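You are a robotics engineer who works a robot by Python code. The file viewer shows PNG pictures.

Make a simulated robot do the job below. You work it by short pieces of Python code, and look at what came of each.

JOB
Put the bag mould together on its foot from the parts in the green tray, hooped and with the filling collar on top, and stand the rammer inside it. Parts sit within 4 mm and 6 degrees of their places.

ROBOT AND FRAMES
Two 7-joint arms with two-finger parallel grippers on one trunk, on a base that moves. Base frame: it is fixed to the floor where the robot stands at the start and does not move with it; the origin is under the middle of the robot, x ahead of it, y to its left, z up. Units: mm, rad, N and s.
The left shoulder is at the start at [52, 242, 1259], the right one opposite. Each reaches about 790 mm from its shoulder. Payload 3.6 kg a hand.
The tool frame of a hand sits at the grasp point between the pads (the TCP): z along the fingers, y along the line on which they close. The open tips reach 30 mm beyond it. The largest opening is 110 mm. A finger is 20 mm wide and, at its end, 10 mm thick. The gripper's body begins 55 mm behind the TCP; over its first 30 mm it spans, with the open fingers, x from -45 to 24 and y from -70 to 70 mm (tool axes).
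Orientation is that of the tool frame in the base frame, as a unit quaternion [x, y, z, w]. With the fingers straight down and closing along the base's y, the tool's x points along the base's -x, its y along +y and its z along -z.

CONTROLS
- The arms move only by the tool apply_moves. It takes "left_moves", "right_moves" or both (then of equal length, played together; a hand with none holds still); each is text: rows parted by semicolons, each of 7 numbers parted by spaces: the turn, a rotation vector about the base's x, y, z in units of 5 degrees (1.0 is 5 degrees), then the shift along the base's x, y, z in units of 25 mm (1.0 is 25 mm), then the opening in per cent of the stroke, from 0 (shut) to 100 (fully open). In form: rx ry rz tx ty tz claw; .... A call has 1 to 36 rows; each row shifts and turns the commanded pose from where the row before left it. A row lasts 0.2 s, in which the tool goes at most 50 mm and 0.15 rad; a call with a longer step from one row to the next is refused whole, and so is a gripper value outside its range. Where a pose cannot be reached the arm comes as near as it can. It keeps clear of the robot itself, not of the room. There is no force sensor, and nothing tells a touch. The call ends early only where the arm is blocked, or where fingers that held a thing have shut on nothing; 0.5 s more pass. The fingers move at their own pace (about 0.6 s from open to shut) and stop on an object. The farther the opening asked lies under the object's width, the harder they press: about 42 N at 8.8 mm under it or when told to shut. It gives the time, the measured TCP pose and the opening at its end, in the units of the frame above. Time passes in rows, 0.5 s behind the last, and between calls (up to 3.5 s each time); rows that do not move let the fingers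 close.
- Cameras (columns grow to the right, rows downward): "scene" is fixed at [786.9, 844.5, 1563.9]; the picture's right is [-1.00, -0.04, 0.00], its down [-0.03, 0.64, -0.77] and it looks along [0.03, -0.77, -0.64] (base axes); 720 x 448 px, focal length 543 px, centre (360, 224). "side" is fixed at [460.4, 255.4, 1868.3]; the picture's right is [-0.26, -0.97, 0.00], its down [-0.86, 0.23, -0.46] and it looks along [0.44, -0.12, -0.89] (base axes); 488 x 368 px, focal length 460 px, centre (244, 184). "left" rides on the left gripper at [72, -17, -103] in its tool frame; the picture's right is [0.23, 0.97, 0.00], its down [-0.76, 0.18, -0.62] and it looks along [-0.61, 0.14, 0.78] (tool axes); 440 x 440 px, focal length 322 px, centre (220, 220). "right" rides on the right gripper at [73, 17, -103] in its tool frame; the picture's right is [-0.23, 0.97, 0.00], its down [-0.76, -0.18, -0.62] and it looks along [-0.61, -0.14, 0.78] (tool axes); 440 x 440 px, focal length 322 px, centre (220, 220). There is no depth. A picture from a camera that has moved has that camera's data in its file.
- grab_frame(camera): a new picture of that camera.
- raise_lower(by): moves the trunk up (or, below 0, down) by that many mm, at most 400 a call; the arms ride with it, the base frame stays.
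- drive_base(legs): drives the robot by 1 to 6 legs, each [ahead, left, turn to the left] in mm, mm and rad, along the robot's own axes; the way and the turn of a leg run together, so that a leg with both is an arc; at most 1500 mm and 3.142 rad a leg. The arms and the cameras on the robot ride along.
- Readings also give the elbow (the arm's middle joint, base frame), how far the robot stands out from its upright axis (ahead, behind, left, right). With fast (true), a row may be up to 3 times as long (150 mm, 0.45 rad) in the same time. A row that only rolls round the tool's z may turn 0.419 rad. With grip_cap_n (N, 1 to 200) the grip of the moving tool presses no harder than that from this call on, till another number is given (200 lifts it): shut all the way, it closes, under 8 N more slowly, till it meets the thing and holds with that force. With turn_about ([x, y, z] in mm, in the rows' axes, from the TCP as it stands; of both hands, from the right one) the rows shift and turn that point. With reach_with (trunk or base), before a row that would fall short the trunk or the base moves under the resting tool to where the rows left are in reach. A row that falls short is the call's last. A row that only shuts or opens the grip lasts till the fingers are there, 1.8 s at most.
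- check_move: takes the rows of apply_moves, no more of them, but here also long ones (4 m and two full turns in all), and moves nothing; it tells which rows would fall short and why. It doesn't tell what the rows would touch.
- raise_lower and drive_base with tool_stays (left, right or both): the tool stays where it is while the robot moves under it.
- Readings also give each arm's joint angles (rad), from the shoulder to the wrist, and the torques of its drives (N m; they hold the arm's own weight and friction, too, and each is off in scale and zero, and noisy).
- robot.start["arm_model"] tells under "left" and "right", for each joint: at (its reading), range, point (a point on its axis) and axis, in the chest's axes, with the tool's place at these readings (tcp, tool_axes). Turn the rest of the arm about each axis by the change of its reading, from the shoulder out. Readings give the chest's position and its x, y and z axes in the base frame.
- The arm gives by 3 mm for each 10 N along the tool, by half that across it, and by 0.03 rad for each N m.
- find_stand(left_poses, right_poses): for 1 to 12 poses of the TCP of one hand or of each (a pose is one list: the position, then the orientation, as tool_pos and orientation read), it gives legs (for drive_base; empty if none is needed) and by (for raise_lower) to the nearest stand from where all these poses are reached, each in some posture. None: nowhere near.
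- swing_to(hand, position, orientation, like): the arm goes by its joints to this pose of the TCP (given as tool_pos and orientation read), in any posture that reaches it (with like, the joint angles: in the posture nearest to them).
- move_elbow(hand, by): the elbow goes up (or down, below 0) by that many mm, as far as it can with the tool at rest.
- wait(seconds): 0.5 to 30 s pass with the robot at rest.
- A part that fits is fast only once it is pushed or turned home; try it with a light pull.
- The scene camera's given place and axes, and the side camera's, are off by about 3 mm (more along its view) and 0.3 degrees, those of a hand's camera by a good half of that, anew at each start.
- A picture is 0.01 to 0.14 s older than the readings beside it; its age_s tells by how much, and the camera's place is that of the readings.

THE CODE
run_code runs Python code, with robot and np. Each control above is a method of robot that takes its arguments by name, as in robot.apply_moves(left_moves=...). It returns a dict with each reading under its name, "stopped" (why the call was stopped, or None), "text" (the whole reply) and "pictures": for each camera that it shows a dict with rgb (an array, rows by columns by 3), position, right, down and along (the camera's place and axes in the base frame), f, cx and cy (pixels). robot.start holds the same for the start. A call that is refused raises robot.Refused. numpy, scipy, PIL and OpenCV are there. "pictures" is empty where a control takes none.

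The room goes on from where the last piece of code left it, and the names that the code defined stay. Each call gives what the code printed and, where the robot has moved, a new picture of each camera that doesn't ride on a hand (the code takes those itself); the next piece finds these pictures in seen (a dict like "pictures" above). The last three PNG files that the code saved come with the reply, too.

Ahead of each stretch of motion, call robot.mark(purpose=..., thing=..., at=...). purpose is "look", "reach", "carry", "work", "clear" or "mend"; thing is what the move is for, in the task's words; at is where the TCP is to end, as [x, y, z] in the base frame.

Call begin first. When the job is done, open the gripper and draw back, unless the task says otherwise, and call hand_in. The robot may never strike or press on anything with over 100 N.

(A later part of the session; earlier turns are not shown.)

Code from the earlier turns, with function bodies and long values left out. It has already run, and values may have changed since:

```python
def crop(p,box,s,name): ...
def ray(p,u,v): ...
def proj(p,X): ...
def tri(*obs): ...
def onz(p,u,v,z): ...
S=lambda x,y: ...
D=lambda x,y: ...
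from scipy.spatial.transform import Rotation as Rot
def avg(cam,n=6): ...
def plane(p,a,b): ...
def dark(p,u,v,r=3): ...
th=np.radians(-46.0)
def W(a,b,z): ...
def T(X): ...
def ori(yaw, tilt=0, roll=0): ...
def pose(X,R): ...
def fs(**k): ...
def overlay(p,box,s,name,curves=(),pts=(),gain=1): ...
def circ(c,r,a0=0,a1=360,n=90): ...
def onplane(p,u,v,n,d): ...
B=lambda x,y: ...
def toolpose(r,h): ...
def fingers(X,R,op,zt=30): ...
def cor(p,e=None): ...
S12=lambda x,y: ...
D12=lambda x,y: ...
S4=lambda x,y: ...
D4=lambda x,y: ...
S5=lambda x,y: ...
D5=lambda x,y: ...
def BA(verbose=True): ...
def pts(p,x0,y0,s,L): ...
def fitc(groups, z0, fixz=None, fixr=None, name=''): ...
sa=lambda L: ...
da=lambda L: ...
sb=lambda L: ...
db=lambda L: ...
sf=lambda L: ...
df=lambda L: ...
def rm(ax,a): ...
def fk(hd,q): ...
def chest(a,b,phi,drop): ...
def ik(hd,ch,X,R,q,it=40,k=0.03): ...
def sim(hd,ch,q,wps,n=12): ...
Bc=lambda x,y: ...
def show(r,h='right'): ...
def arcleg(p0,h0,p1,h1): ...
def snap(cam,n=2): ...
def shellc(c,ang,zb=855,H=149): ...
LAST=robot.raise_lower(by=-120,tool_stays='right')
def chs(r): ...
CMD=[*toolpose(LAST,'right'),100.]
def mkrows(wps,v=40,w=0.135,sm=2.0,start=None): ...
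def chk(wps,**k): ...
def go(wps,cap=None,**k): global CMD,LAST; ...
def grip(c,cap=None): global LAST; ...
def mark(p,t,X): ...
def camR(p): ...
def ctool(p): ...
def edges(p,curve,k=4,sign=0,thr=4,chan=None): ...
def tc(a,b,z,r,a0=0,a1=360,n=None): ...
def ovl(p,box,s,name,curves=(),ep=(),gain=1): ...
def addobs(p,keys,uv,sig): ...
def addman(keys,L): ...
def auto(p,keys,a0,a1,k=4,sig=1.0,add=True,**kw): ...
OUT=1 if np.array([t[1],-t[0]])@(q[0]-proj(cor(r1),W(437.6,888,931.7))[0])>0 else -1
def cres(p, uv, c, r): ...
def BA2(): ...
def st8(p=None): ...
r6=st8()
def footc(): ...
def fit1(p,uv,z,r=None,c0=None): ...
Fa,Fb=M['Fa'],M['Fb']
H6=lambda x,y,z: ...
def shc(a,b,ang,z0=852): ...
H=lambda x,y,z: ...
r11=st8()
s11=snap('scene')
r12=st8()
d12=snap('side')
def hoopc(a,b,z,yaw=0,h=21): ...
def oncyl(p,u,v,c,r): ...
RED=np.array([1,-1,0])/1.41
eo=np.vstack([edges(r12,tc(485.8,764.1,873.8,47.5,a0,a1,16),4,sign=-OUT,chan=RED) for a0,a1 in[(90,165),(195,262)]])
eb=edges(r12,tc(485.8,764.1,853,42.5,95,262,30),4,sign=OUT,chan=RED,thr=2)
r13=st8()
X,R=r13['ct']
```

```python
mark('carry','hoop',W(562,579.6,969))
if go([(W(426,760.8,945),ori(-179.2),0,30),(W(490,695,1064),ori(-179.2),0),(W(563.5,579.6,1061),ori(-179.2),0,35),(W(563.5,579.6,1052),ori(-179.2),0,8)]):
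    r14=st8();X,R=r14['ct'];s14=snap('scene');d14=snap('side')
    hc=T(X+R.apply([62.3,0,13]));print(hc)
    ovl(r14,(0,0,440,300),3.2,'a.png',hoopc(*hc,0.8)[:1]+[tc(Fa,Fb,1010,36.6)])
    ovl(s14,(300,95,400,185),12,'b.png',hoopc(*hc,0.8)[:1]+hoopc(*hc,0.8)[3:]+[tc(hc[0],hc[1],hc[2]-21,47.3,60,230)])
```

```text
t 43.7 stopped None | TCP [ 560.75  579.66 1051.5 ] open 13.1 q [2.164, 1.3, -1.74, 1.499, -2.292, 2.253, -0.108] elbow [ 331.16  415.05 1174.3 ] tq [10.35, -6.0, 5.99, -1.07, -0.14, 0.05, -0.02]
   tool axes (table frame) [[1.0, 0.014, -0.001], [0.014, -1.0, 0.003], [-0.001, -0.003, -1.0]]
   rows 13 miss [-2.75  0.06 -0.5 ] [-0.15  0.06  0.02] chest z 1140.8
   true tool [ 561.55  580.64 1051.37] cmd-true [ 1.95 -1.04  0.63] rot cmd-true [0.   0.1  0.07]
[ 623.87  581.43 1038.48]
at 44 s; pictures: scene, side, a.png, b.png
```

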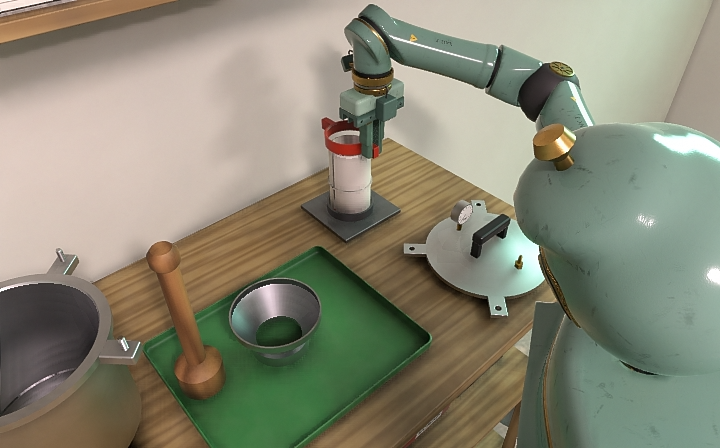

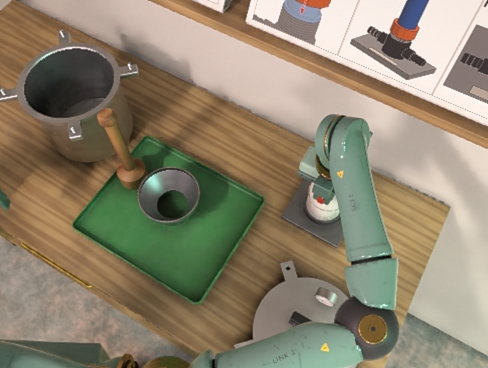

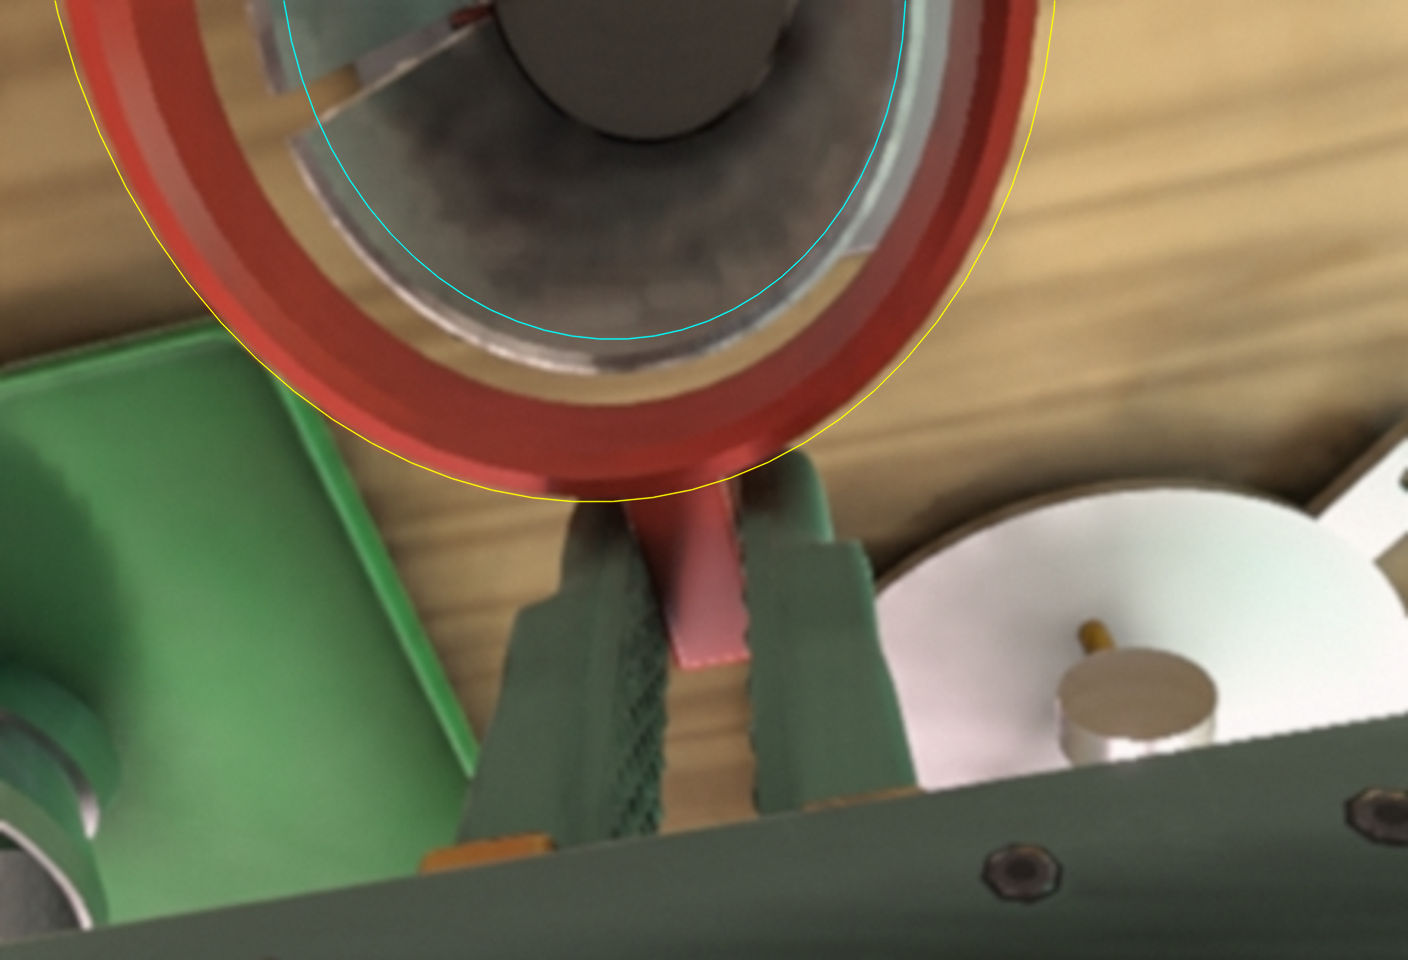

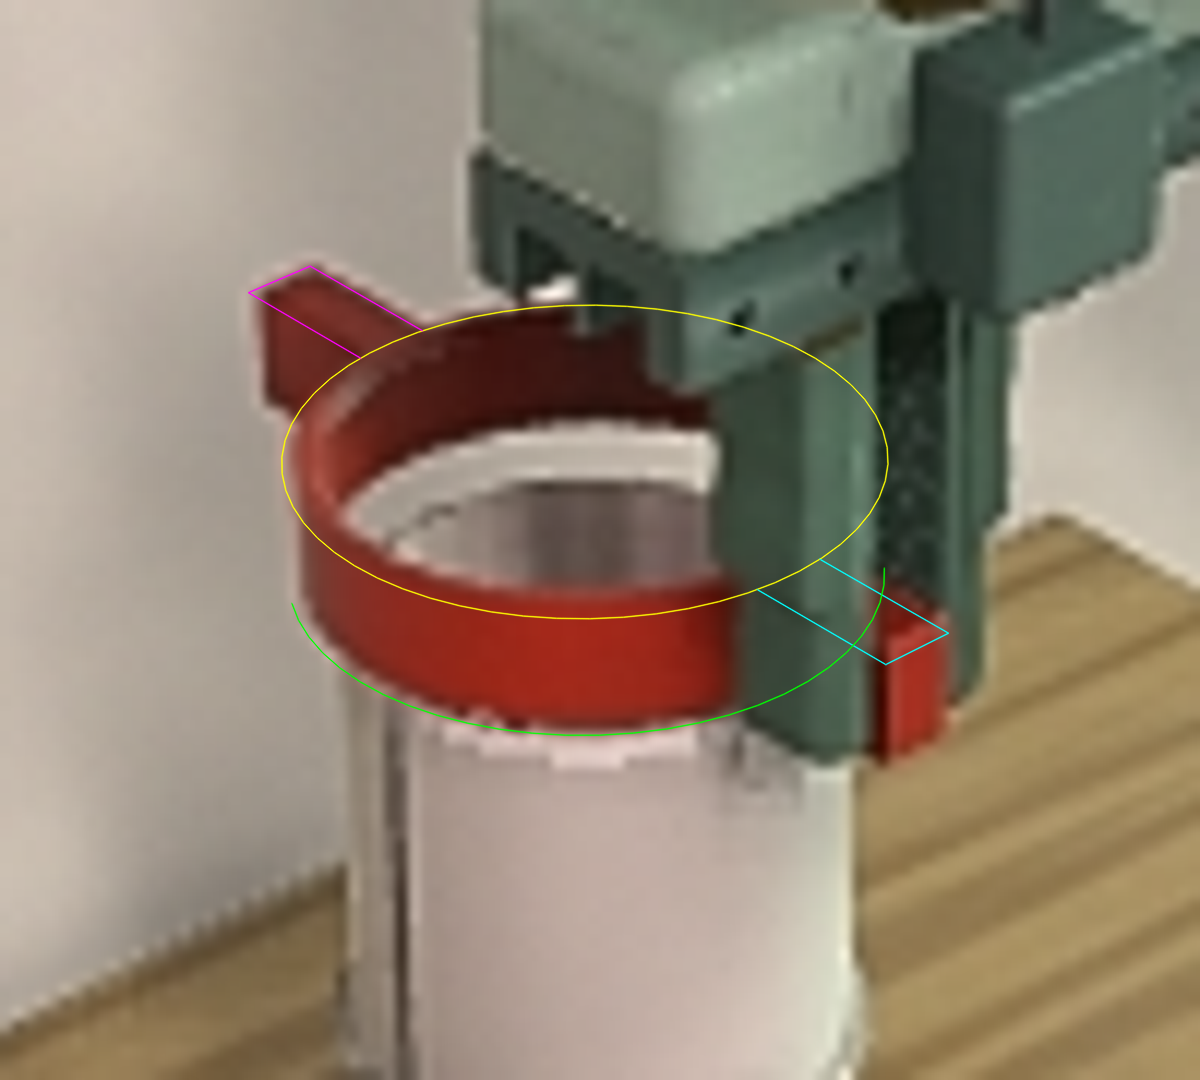

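```python
eb=edges(r14,tc(623.9,581.4,1019,41.8,82,215,30),5,sign=OUT,chan=RED,thr=2)
eb2=edges(r14,tc(623.9,581.4,1019,41.8,225,258,8),5,sign=OUT,chan=RED,thr=2)
eo=np.vstack([edges(r14,tc(623.9,581.4,1038,47.1,a0,a1,16),5,sign=-OUT,chan=RED) for a0,a1 in[(85,165),(210,258)]])
print('hoop in',fit1(r14,eb,1019),fit1(r14,eb,1021),'out',fit1(r14,eo,1038),fit1(r14,eo,1037))
en=edges(r14,tc(623,581,1007,40.7,96,212,30),4,sign=-OUT,chan=np.array([-.4,0,.9]),thr=2)
print('near shell outer',fit1(r14,en,1007),fit1(r14,en,1006,40.7))
ei=edges(r14,tc(623,581,1010,36.6,96,255,30),3,sign=OUT,thr=2);print('near inner',fit1(r14,ei,1010))
ep=edges(r14,tc(623.5,580.5,874.5,33.7,100,240,30),3,sign=-OUT,thr=1);print('plug',fit1(r14,ep,874.5))
ovl(r14,(40,0,340,150),4.6,'a.png',ep=[eb,eo,en,ei,ep],gain=1.3)
```

```text
hoop in (array([623.25, 581.8 ,  42.12]), 0.14, 30) (array([623.4 , 581.55,  41.51]), 0.14, 30) out (array([623.29, 582.14,  46.51]), 0.23, 32) (array([623.2 , 582.28,  46.9 ]), 0.23, 32)
near shell outer (array([622.07, 582.02,  41.18]), 2.11, 18) (array([621.13, 582.54]), 2.23, 18)
near inner (array([623.4 , 580.73,  37.04]), 1.36, 14)
plug (array([623.8 , 581.36,  34.08]), 0.68, 30)
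at 44 s; pictures: a.png
```

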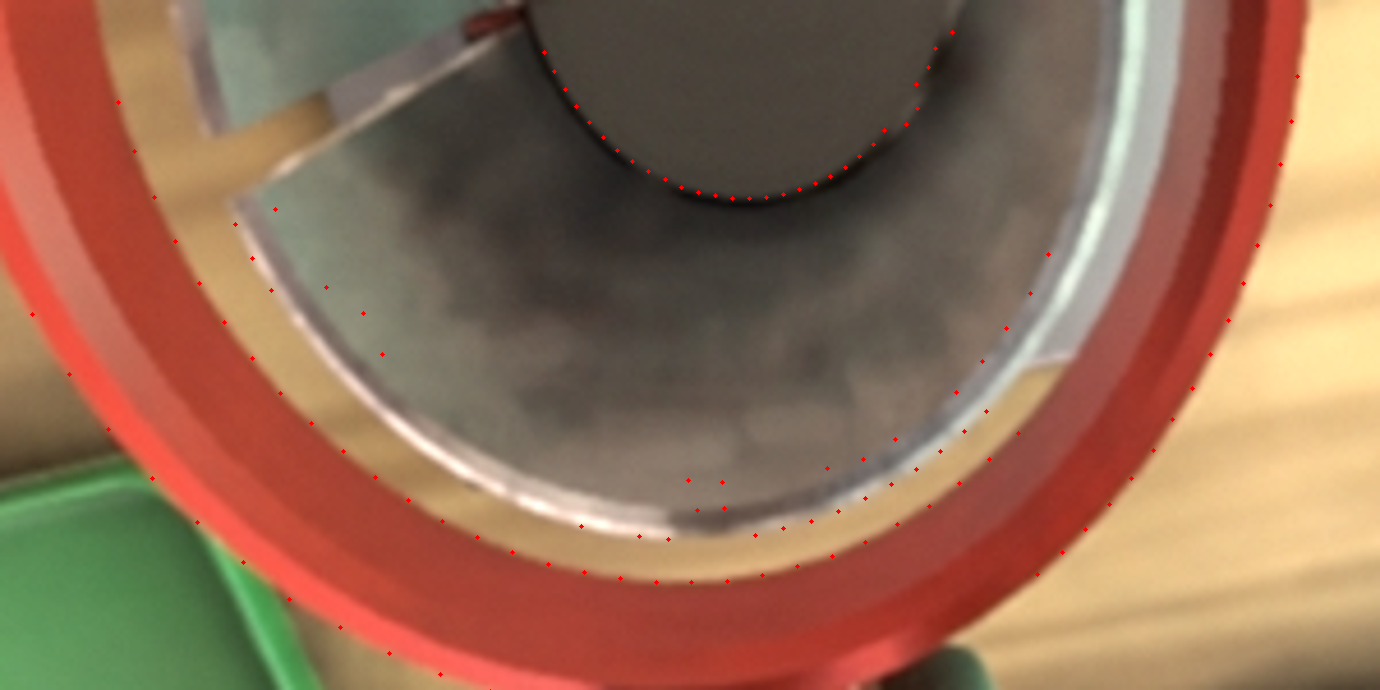

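```python
ok=go([(W(563.9,579.4,1047),ori(-179.2),0,6),(W(563.9,579.4,1030),ori(-179.2),0,7)],sm=1)
X,R=toolpose(LAST,'right')
if ok and abs(X[2]-1030)<2.2:
    go([(W(563.9,579.4,978),ori(-179.2),0,13),(W(563.9,579.4,969),ori(-179.2),0,5)],sm=1)
r15=st8();X,R=r15['ct'];s15=snap('scene')
hc=T(X+R.apply([61.8,0,14]));print(hc)
ovl(r15,(0,0,440,300),3.2,'a.png',hoopc(*hc,0.8)[:1])
ovl(s15,(300,120,400,230),10,'b.png',hoopc(*hc,0.8)[:1]+hoopc(*hc,0.8)[3:]+[tc(hc[0],hc[1],hc[2]-20,47,60,230)])
```

```text
t 45.1 stopped None | TCP [ 561.31  579.53 1029.3 ] open 13.1 q [2.101, 1.318, -1.726, 1.52, -2.257, 2.175, -0.054] elbow [ 332.31  413.93 1165.4 ] tq [10.31, -4.93, 5.85, -1.27, -0.09, -0.05, -0.12]
   tool axes (table frame) [[1.0, 0.012, -0.001], [0.013, -1.0, 0.003], [-0.001, -0.003, -1.0]]
   rows 5 miss [-2.59  0.13 -0.7 ] [-0.15  0.06 -0.08] chest z 1140.8
t 46.9 stopped None | TCP [563.05 577.3  968.8 ] open 13.1 q [1.936, 1.347, -1.709, 1.557, -2.173, 1.955, 0.073] elbow [ 325.52  409.64 1150.3 ] tq [9.99, -1.46, 6.17, -0.95, -0.08, 0.02, -0.09]
   tool axes (table frame) [[1.0, 0.012, -0.001], [0.013, -1.0, 0.003], [-0.001, -0.003, -1.0]]
   rows 7 miss [-0.85 -2.1  -0.2 ] [-0.15  0.06 -0.08] chest z 1140.8
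   true tool [562.14 579.19 969.56] cmd-true [ 1.76  0.21 -0.56] rot cmd-true [-0.02  0.04 -0.  ]
[623.95 580.06 955.6 ]
at 47 s; pictures: scene, side, a.png, b.png
```

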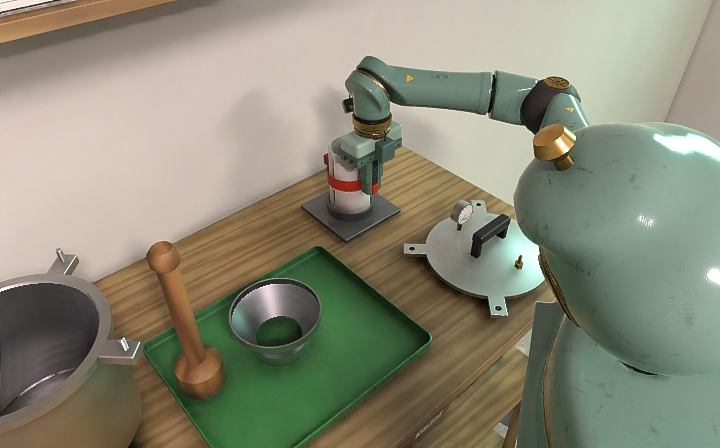

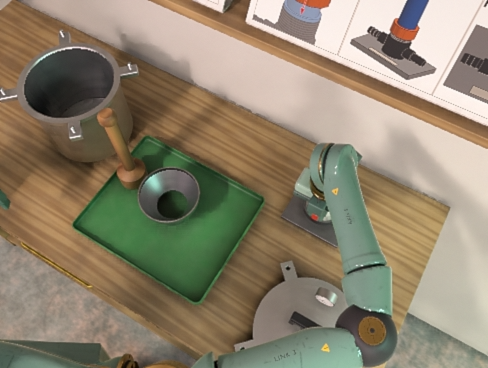

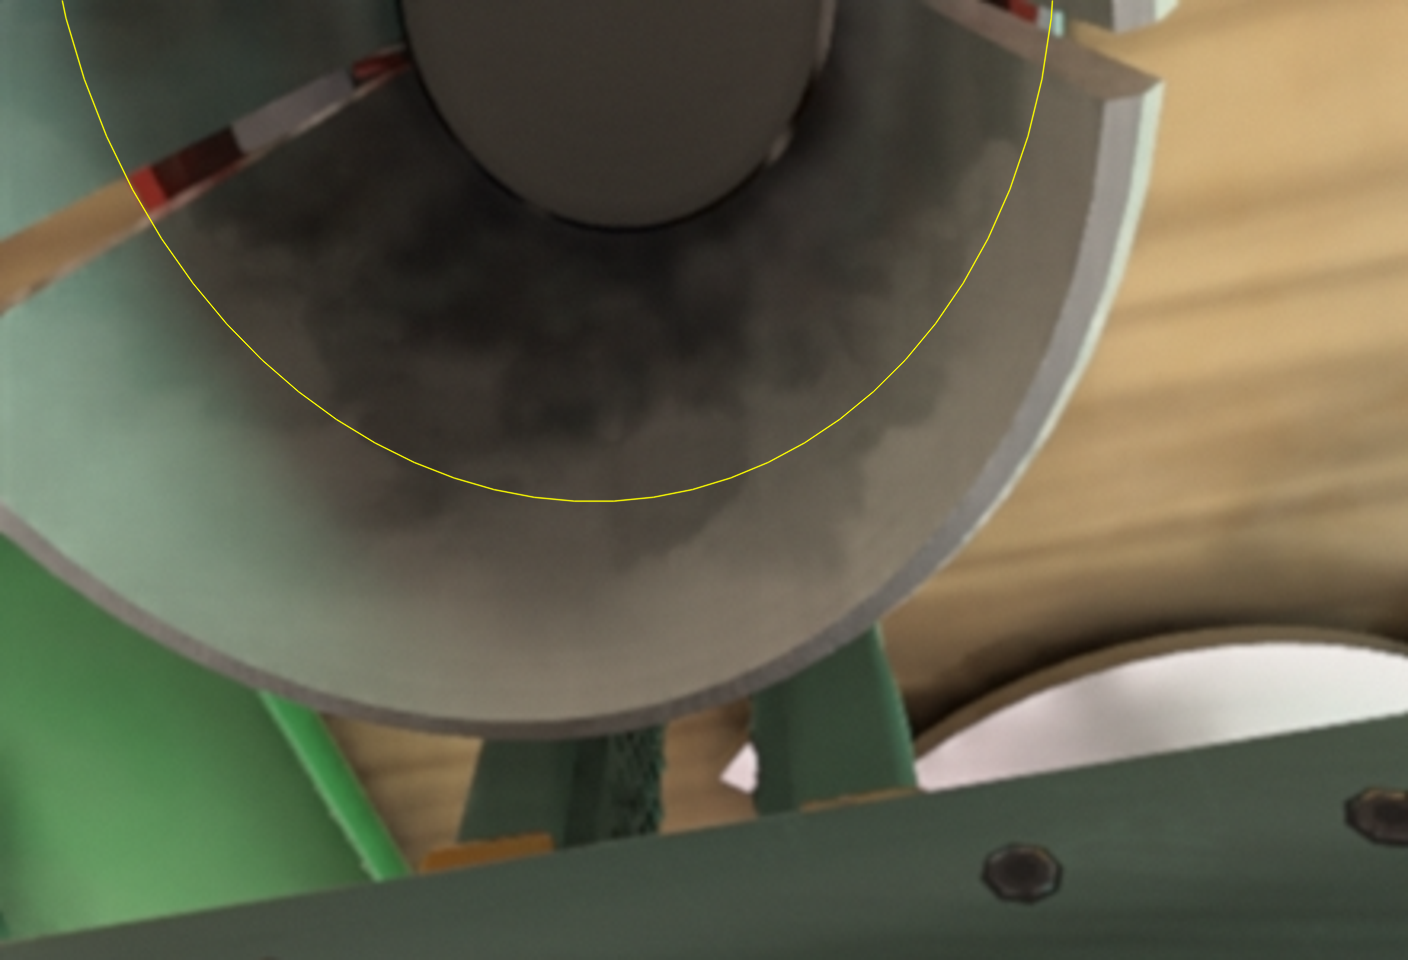

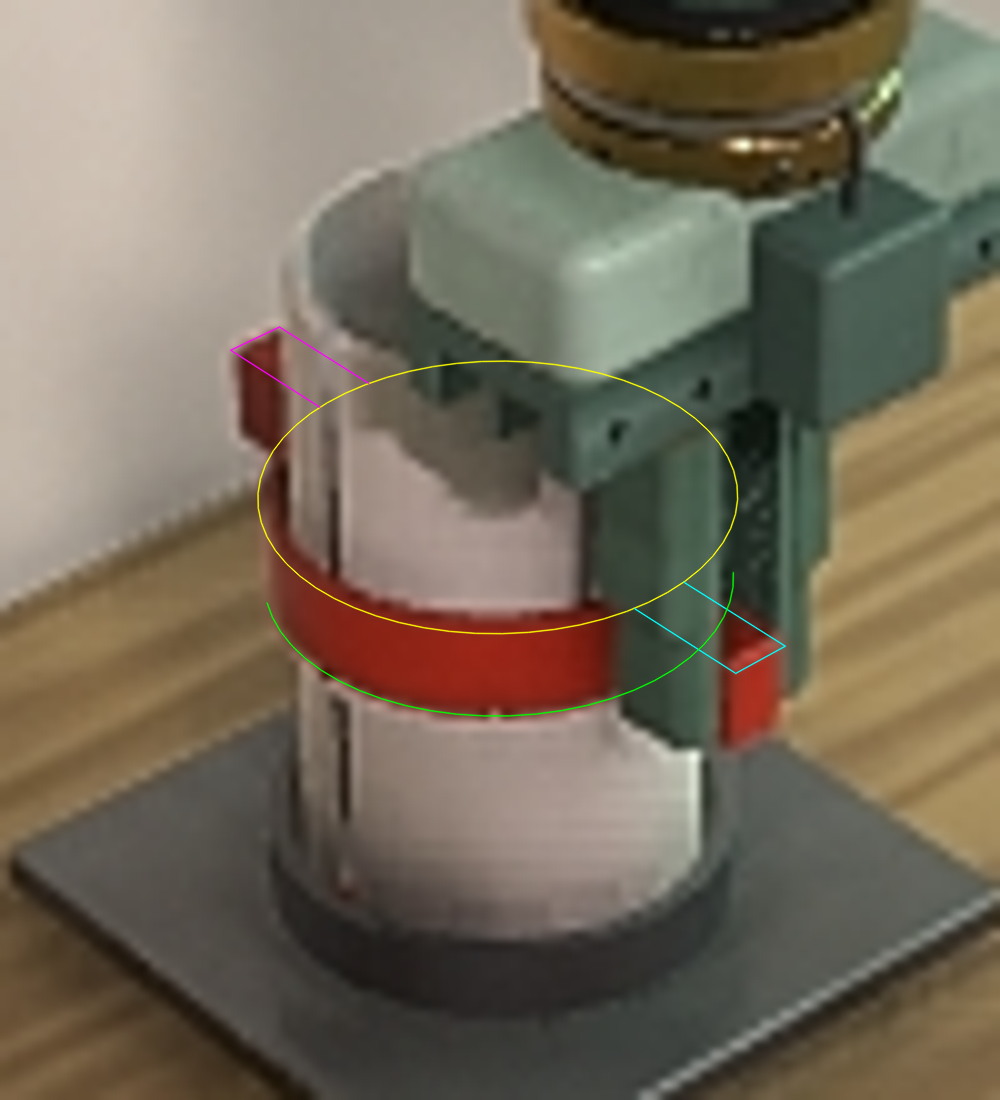

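```python
mark('work','hoop',W(562,579.4,965))
go([(W(563.9,579.4,964),ori(-179.2),0,3)],sm=1)
r16=st8();X,R=r16['ct'];s16=snap('scene')
hc=T(X+R.apply([61.8,0,14]));print(hc)
ovl(s16,(300,120,400,230),10,'b.png',hoopc(*hc,0.8)[:1]+hoopc(*hc,0.8)[3:]+[tc(hc[0],hc[1],hc[2]-20,47,60,230)])
```

```text
t 47.7 stopped None | TCP [561.25 579.18 967.4 ] open 13.1 q [1.929, 1.349, -1.707, 1.564, -2.171, 1.941, 0.086] elbow [ 325.55  408.09 1149.3 ] tq [7.92, -1.45, 5.38, -0.21, 0.17, 0.23, -0.06]
   tool axes (table frame) [[1.0, 0.011, 0.003], [0.011, -1.0, 0.003], [0.003, -0.003, -1.0]]
   rows 3 miss [-2.65 -0.22  3.4 ] [-0.16 -0.2  -0.19] chest z 1140.9
   true tool [561.99 581.05 967.07] cmd-true [ 1.91 -1.65 -3.07] rot cmd-true [0.01 0.41 0.18]
[623.89 581.71 953.52]
at 48 s; pictures: scene, side, b.png
```

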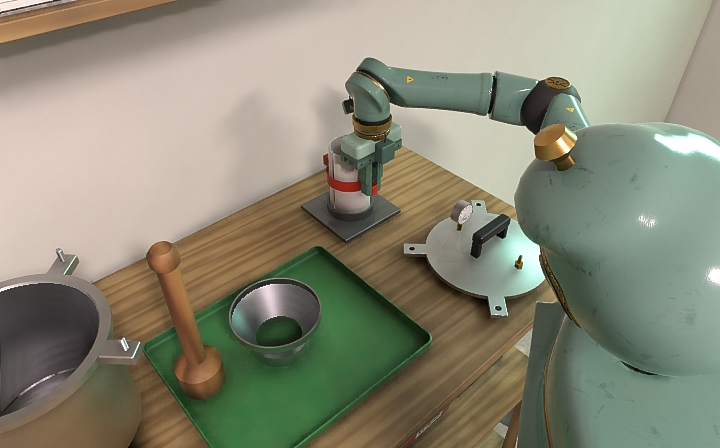

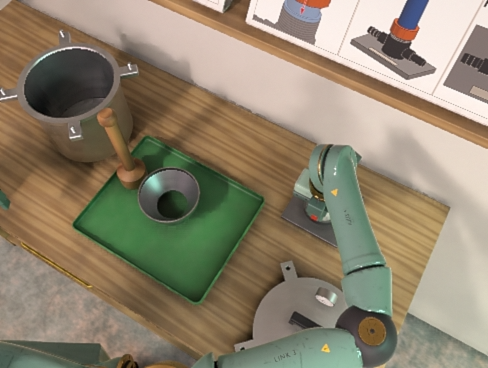

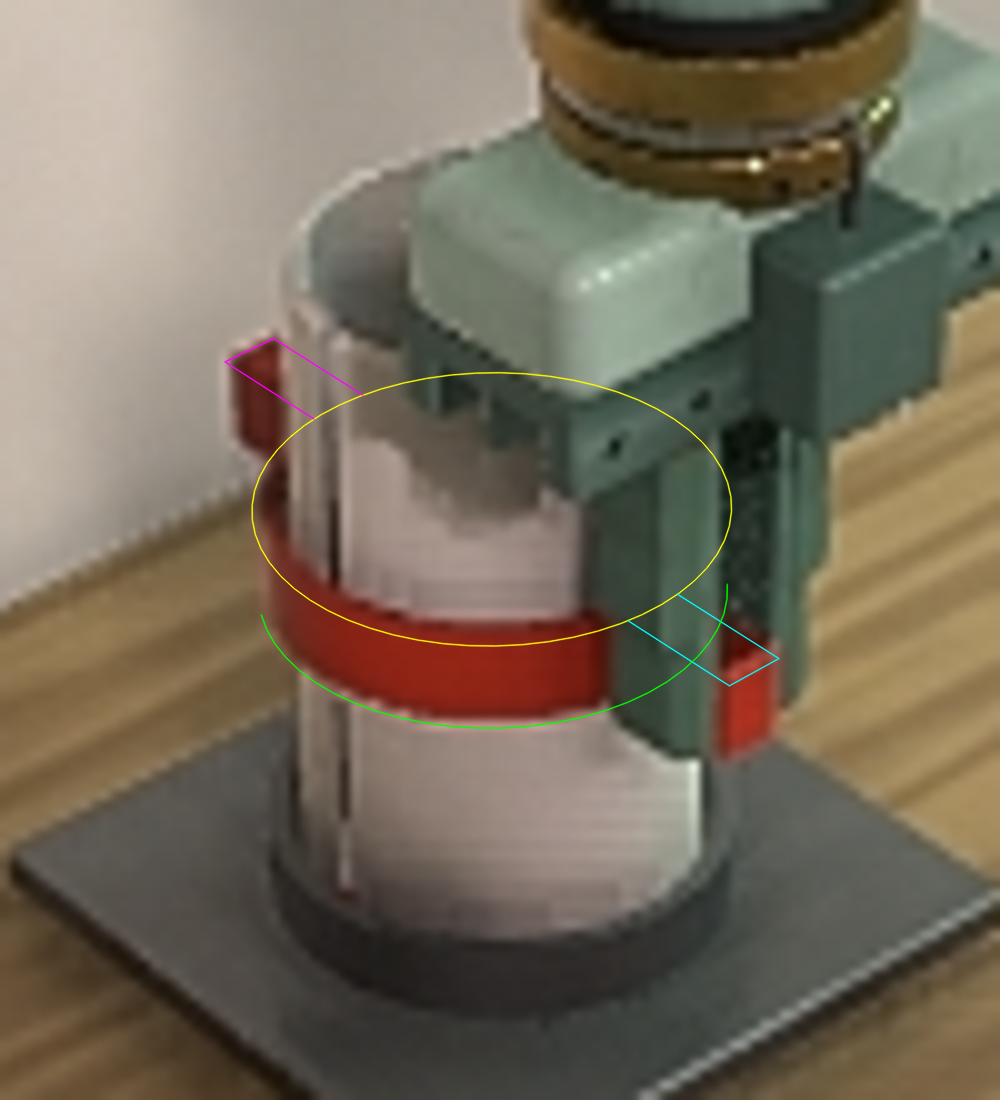

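```python
def longchk(wps):
    X,R=CMD[:2];rows=[]
    for X1,R1 in wps:
        rows.append(' '.join(f'{x:.4f}' for x in np.r_[np.degrees((R1*R.inv()).as_rotvec())/5,(X1-X)/25,30]));X,R=X1,R1
    try: return robot.check_move(right_moves='; '.join(rows))['text']
    except robot.Refused as e: return 'refused '+str(e)
def cpose(a,b,ztop,yaw,tilt=24.3):
    y=np.radians(yaw);return W(a-68.8*np.cos(y),b-68.8*np.sin(y),ztop-5.2),ori(yaw,tilt,90)
ch=chs(LAST);q0=np.array(LAST['right_joint angles'])
base=[('up',W(540,590,1040),ori(-179)),('C pre',*cpose(425,885,975,15)),('C pick',*cpose(439,888.8,930,15)),('C hi',*cpose(623.6,580.5,1100,10)),('C place',*cpose(623.6,580.5,1068,10))]
qc=sim('right',ch,q0,base);print(longchk([b[1:] for b in base]))
for tilt,yp,yq in [(55,20,0),(60,30,0),(65,20,-5),(70,15,-10)]:
    print('tilt',tilt,yp,yq)
    Rp=ori(yp,tilt);Rq=ori(yq,tilt)
    w=[('back',W(480,600,1150),ori(10,24,90)),('R pre',W(455,1017,1072)-Rp.apply([0,0,65]),Rp),('R pick',W(455,1017,1072)-Rp.apply([0,0,8]),Rp),('R up',W(455,1017,1130),Rp),('R mid',W(470,700,1285),ori(yq+5,tilt+10)),('R hi',W(560,580,1285),ori(yq,tilt+12)),('R in',W(617,580,1240),Rq),('R place',W(617,580,1098),Rq)]
    sim('right',ch,qc,w);print(longchk([b[1:] for b in base+w]))
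```

```text
up         err 0.000 marg 0.59 q [ 2.11  1.35 -1.69  1.63 -2.28  2.23 -0.01] elbow [ 325.  407. 1167.] wrist [ 540.  590. 1230.] d 454
C pre      err 0.000 marg 0.19 q [ 1.99  0.7  -1.79  2.32 -2.48  1.85 -0.27] elbow [ 404.  588. 1189.] wrist [ 283.  847. 1143.] d 294
C pick     err 0.000 marg 0.20 q [ 2.    0.67 -1.98  2.27 -2.5   1.65 -0.14] elbow [ 405.  598. 1188.] wrist [ 297.  851. 1098.] d 308
C hi       err 0.000 marg 0.18 q [ 2.59  1.51 -2.    1.85 -2.32  1.95 -1.57] elbow [ 284.  370. 1161.] wrist [ 479.  555. 1268.] d 409
C place    err 0.000 marg 0.39 q [ 2.53  1.55 -2.03  1.89 -2.31  1.85 -1.5 ] elbow [ 278.  365. 1150.] wrist [ 479.  555. 1236.] d 400
every row is in reach
tilt 55 20 0
back       err 0.000 marg 0.38 q [ 2.58  1.49 -1.76  2.06 -2.4   2.32 -1.56] elbow [ 284.  371. 1172.] wrist [ 404.  587. 1324.] d 361
R pre      err 0.000 marg 0.25 q [ 2.43  0.29 -1.99  2.01 -2.52  1.67 -1.71] elbow [ 345.  687. 1317.] wrist [ 259.  946. 1218.] d 373
R pick     err 0.000 marg 0.35 q [ 2.41  0.23 -2.15  1.88 -2.48  1.44 -1.61] elbow [ 344.  704. 1311.] wrist [ 303.  962. 1186.] d 402
R up       err 0.000 marg 0.39 q [ 2.49  0.26 -2.1   1.81 -2.35  1.43 -1.75] elbow [ 332.  691. 1332.] wrist [ 309.  964. 1239.] d 417
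R mid      err 0.000 marg 0.18 q [ 2.78  1.19 -1.78  2.25 -2.68  2.12 -2.59] elbow [ 304.  417. 1256.] wrist [ 298.  685. 1365.] d 311
R hi       err 0.000 marg 0.11 q [ 2.64  1.47 -1.69  2.03 -2.74  1.88 -2.86] elbow [ 285.  374. 1183.] wrist [ 385.  580. 1359.] d 366
R in       err 0.000 marg 0.13 q [ 2.64  1.37 -1.87  1.78 -2.56  1.75 -2.86] elbow [ 301.  390. 1201.] wrist [ 461.  580. 1349.] d 423
R place    err 0.000 marg 0.17 q [ 2.51  1.56 -2.1   2.   -2.69  1.45 -2.53] elbow [ 278.  364. 1147.] wrist [ 461.  580. 1207.] d 373
every row is in reach
tilt 60 30 0
back       err 0.000 marg 0.38 q [ 2.58  1.49 -1.76  2.06 -2.4   2.32 -1.56] elbow [ 284.  371. 1172.] wrist [ 404.  587. 1324.] d 361
R pre      err 0.000 marg 0.17 q [ 2.5   0.36 -2.11  2.15 -2.62  1.45 -1.58] elbow [ 341.  660. 1329.] wrist [ 264.  907. 1199.] d 338
R pick     err 0.000 marg 0.25 q [ 2.47  0.27 -2.26  1.99 -2.62  1.25 -1.47] elbow [ 340.  687. 1323.] wrist [ 307.  931. 1171.] d 377
R up       err 0.000 marg 0.26 q [ 2.54  0.32 -2.18  1.92 -2.47  1.24 -1.65] elbow [ 333.  669. 1337.] wrist [ 313.  935. 1225.] d 392
R mid      err 0.000 marg 0.11 q [ 2.8   1.21 -1.82  2.31 -2.75  2.08 -2.53] elbow [ 302.  412. 1251.] wrist [ 292.  684. 1350.] d 296
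R hi       err 0.000 marg 0.05 q [ 2.61  1.5  -1.68  2.09 -2.79  1.8  -2.79] elbow [ 280.  368. 1173.] wrist [ 379.  580. 1344.] d 352
R in       err 0.000 marg 0.08 q [ 2.62  1.41 -1.86  1.85 -2.62  1.68 -2.8 ] elbow [ 296.  384. 1190.] wrist [ 452.  580. 1335.] d 409
R place    err 0.000 marg 0.08 q [ 2.47  1.59 -2.08  2.05 -2.78  1.4  -2.45] elbow [ 272.  360. 1139.] wrist [ 452.  580. 1193.] d 362
every row is in reach
tilt 65 20 -5
back       err 0.000 marg 0.38 q [ 2.58  1.49 -1.76  2.06 -2.4   2.32 -1.56] elbow [ 284.  371. 1172.] wrist [ 404.  587. 1324.] d 361
R pre      err 0.000 marg 0.18 q [ 2.57  0.14 -2.2   2.1  -2.6   1.58 -1.38] elbow [ 305.  715. 1352.] wrist [ 238.  938. 1180.] d 350
R pick     err 0.000 marg 0.24 q [ 2.51  0.11 -2.32  1.95 -2.62  1.42 -1.33] elbow [ 315.  729. 1334.] wrist [ 286.  956. 1156.] d 386
R up       err 0.000 marg 0.25 q [ 2.56  0.18 -2.23  1.9  -2.52  1.41 -1.51] elbow [ 313.  704. 1348.] wrist [ 293.  958. 1210.] d 398
R mid      err 0.000 marg 0.00 q [ 2.93  1.15 -2.02  2.35 -2.86  2.11 -2.41] elbow [ 294.  417. 1272.] wrist [ 287.  700. 1334.] d 285
R hi       err 0.061 marg 0.00 q [ 2.89  1.49 -2.02  2.15 -2.86  1.82 -2.67] elbow [ 279.  368. 1178.] wrist [ 375.  596. 1328.] d 338
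R in       err 0.040 marg 0.00 q [ 2.62  1.41 -1.9   1.91 -2.77  1.7  -2.67] elbow [ 296.  384. 1189.] wrist [ 445.  595. 1320.] d 395
R place    err 0.092 marg 0.00 q [ 2.52  1.57 -2.19  2.09 -2.86  1.46 -2.3 ] elbow [ 276.  363. 1142.] wrist [ 445.  595. 1179.] d 351
right hand would fall short: row 11, 13 (row 11: joint 1, 5 at its end (1 is at the shoulder); short by 103.0 mm and 0.087 rad; another posture of the arm reaches the last pose; with reach_with the robot looks for a place from which the rows are in reach)
tilt 70 15 -10
back       err 0.000 marg 0.38 q [ 2.58  1.49 -1.76  2.06 -2.4   2.32 -1.56] elbow [ 284.  371. 1172.] wrist [ 404.  587. 1324.] d 361
R pre      err 0.000 marg 0.18 q [ 2.59  0.   -2.26  2.06 -2.61  1.67 -1.27] elbow [ 281.  750. 1355.] wrist [ 224.  955. 1159.] d 359
R pick     err 0.000 marg 0.19 q [ 2.52 -0.   -2.38  1.92 -2.64  1.52 -1.24] elbow [ 296.  757. 1336.] wrist [ 275.  969. 1140.] d 392
R up       err 0.000 marg 0.20 q [ 2.58  0.09 -2.29  1.88 -2.57  1.51 -1.42] elbow [ 297.  728. 1353.] wrist [ 283.  971. 1195.] d 401
R mid      err 0.163 marg 0.00 q [ 2.97  1.06 -2.2   2.39 -2.86  2.16 -2.29] elbow [ 294.  432. 1293.] wrist [ 292.  722. 1302.] d 275
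R hi       err 0.264 marg 0.00 q [ 2.97  1.47 -2.19  2.21 -2.86  1.9  -2.6 ] elbow [ 280.  370. 1184.] wrist [ 373.  616. 1306.] d 323
R in       err 0.184 marg 0.00 q [ 2.86  1.38 -2.22  1.96 -2.86  1.69 -2.5 ] elbow [ 292.  384. 1203.] wrist [ 441.  611. 1305.] d 383
R place    err 0.237 marg 0.00 q [ 2.8   1.52 -2.53  2.14 -2.86  1.58 -2.17] elbow [ 283.  368. 1153.] wrist [ 435.  614. 1167.] d 340
right hand would fall short: row 10, 11, 12, 13 (row 10: joint 1, 5 at its end (1 is at the shoulder); short by 57.0 mm and 0.07 rad; another posture of the arm reaches the last pose; with reach_with the robot looks for a place from which the rows are in reach)
at 48 s; pictures: scene, side
```

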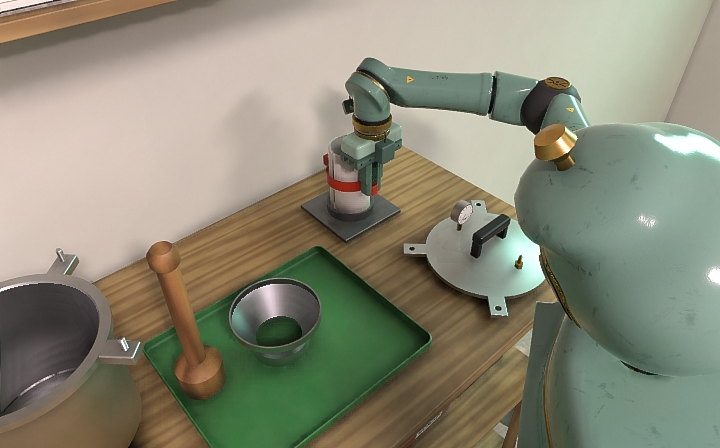

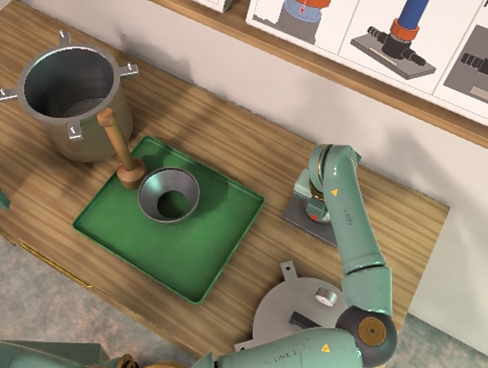

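```python
mark('clear','hoop',W(525,585,1005))
grip(33)
Xc,Rc=cpose(439+1.7,888.8,930,15)
mark('reach','filling collar',Xc)
if go([(W(528,579.4,1004),ori(-179.2),33,28),(Xc-Rc.apply([0,0,72]),Rc,33),(Xc-Rc.apply([0,0,44]),Rc,33,20)],w=0.145):
    r17=st8();X,R=r17['ct'];s17=snap('scene')
    def colc(a,b,z): return [tc(a,b,z,70.4),tc(a,b,z,67.4),tc(a,b,z-11,67.4),tc(a,b,z-56.3,36.2)]
    ovl(r17,(60,0,440,300),3.6,'a.png',colc(439,888.8,930)+fingers(X,R,r17['op'],29.8))
    ovl(snap('side'),(280,150,380,250),8,'b.png',[tc(Fa,Fb,1010,36.6)])
```

```text
t 48.4 stopped None | TCP [563.23 578.93 964.1 ] open 36.0 q [1.923, 1.344, -1.71, 1.552, -2.166, 1.944, 0.077] elbow [ 328.63  409.98 1149.3 ] tq [9.66, -2.2, 5.47, -1.4, -0.04, 0.23, -0.14]
   tool axes (table frame) [[1.0, 0.012, -0.006], [0.013, -1.0, 0.002], [-0.006, -0.002, -1.0]]
t 52.6 stopped None | TCP [356.21 867.96 965.1 ] open 36.0 q [2.019, 0.691, -1.833, 2.328, -2.464, 1.813, -0.227] elbow [ 400.63  592.21 1193.8 ] tq [11.4, 0.66, 5.12, -1.46, -0.46, 0.0, -0.1]
   tool axes (table frame) [[-0.26, 0.966, -0.001], [0.882, 0.237, 0.407], [0.393, 0.105, -0.914]]
   rows 19 miss [-0.55  1.65  0.2 ] [-0.13  0.29  0.04] chest z 1140.7
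   true tool [355.23 866.49 964.85] cmd-true [ 1.52 -0.19  0.05] rot cmd-true [ 0.06 -0.31 -0.01]
at 53 s; pictures: scene, side, a.png, b.png
```

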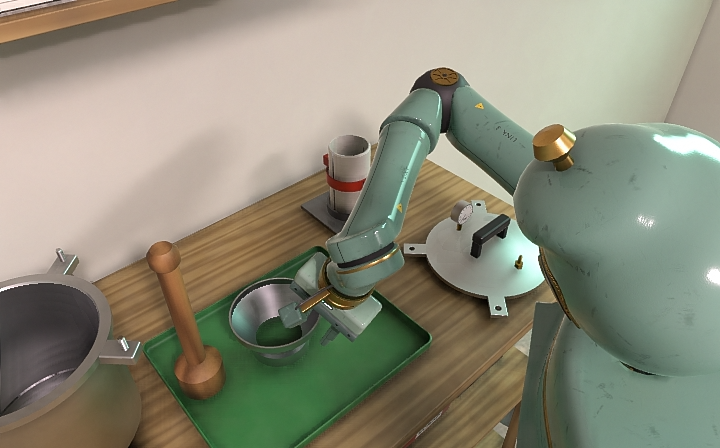

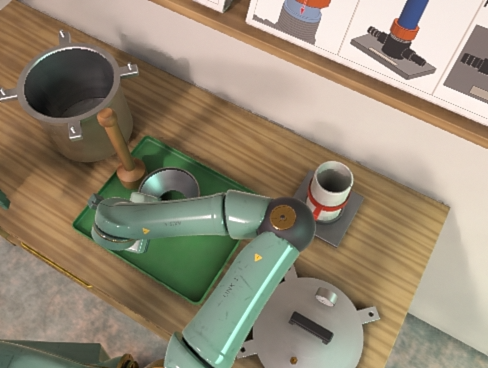

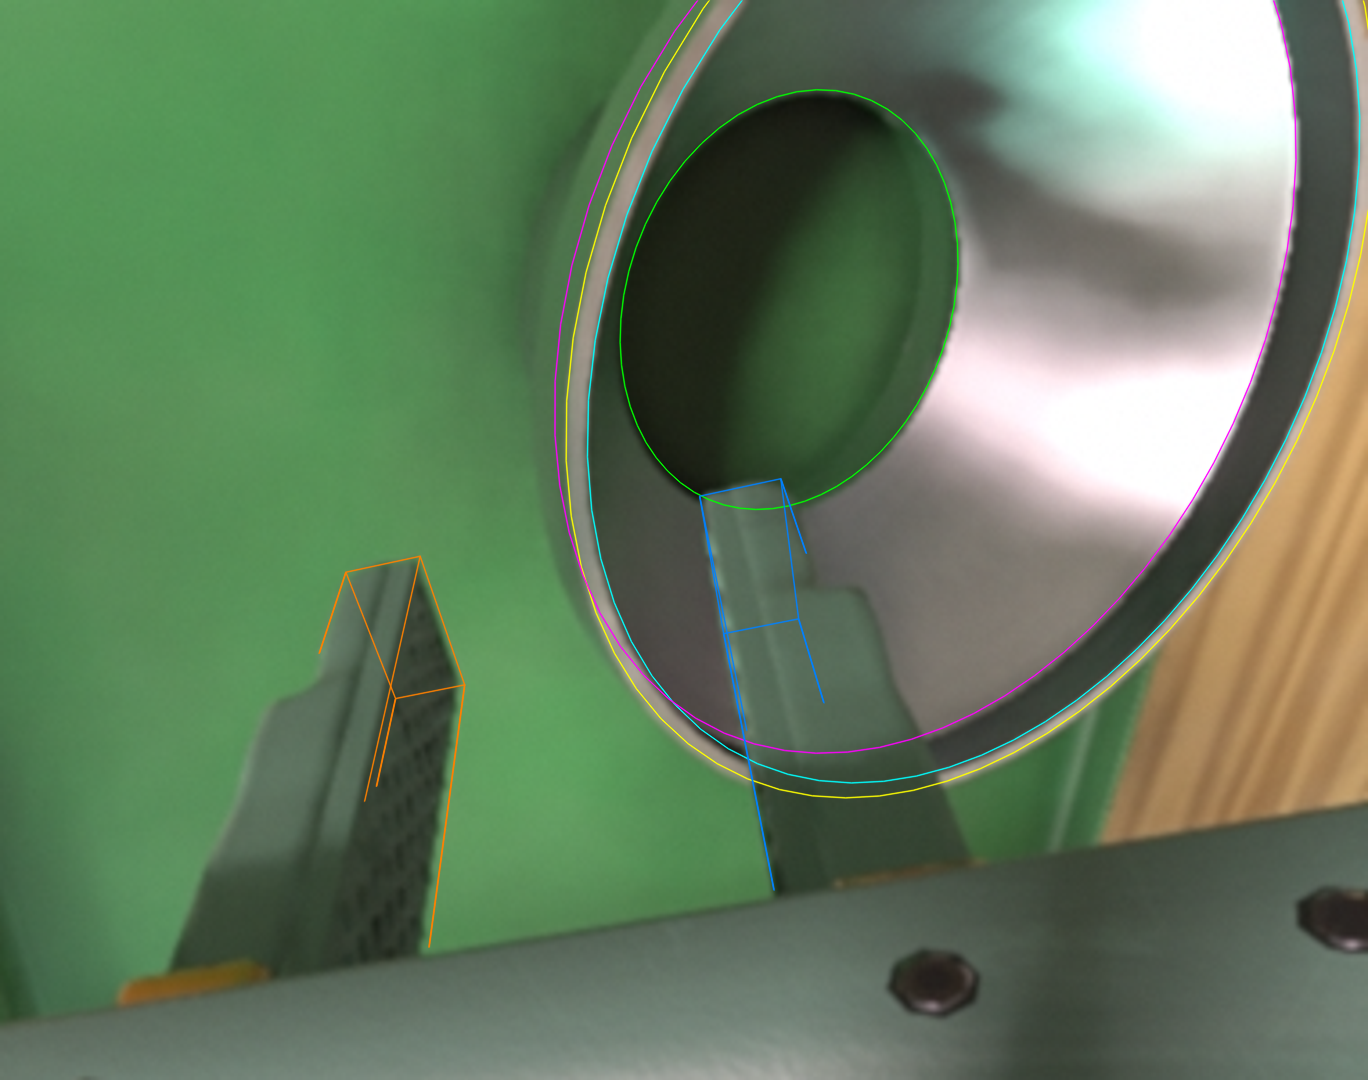

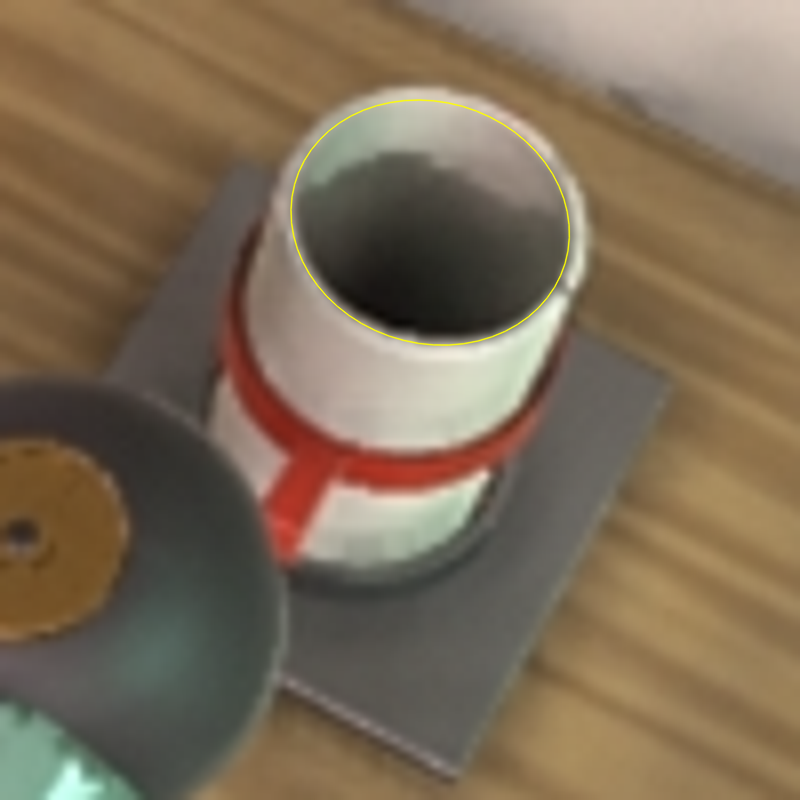

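```python
go([(Xc-W(0.3,0,0),Rc,28,20)],sm=1.5)
r18a=st8();s18a=snap('scene')
grip(0)
r18=st8();X,R=r18['ct'];s18=snap('scene')
ovl(r18a,(60,0,440,300),3,'a.png',colc(439,888.8,930))
ovl(r18,(60,0,440,300),3,'b.png',colc(439,888.8,930))
ovl(s18,(220,260,350,380),8,'c.png',colc(439,888.8,930)[:1])
```

```text
t 53.9 stopped None | TCP [372.15 870.22 925.5 ] open 30.4 q [1.929, 0.695, -1.892, 2.271, -2.562, 1.738, -0.209] elbow [ 408.35  591.43 1170.5 ] tq [12.64, 0.33, 5.07, -0.49, -0.56, 0.12, -0.08]
   tool axes (table frame) [[-0.256, 0.967, 0.0], [0.88, 0.233, 0.413], [0.399, 0.106, -0.911]]
   rows 4 miss [-1.79 -0.78  0.7 ] [ 0.05 -0.1  -0.15] chest z 1140.7
   true tool [371.65 871.43 924.01] cmd-true [ 2.3  -0.44  0.79] rot cmd-true [-0.17 -0.17  0.08]
t 54.5 stopped None | TCP [372.64 870.44 925.3 ] open 6.3 q [1.929, 0.693, -1.892, 2.267, -2.559, 1.737, -0.211] elbow [ 408.35  591.43 1170.5 ] tq [10.85, -0.53, 5.27, -1.42, -0.37, 0.03, -0.19]
   tool axes (table frame) [[-0.258, 0.966, 0.001], [0.881, 0.235, 0.412], [0.397, 0.107, -0.911]]
   true tool [372.4  870.95 925.26] cmd-true [ 1.54  0.04 -0.46] rot cmd-true [-0.05 -0.15  0.07]
at 55 s; pictures: scene, side, a.png, b.png, c.png
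```

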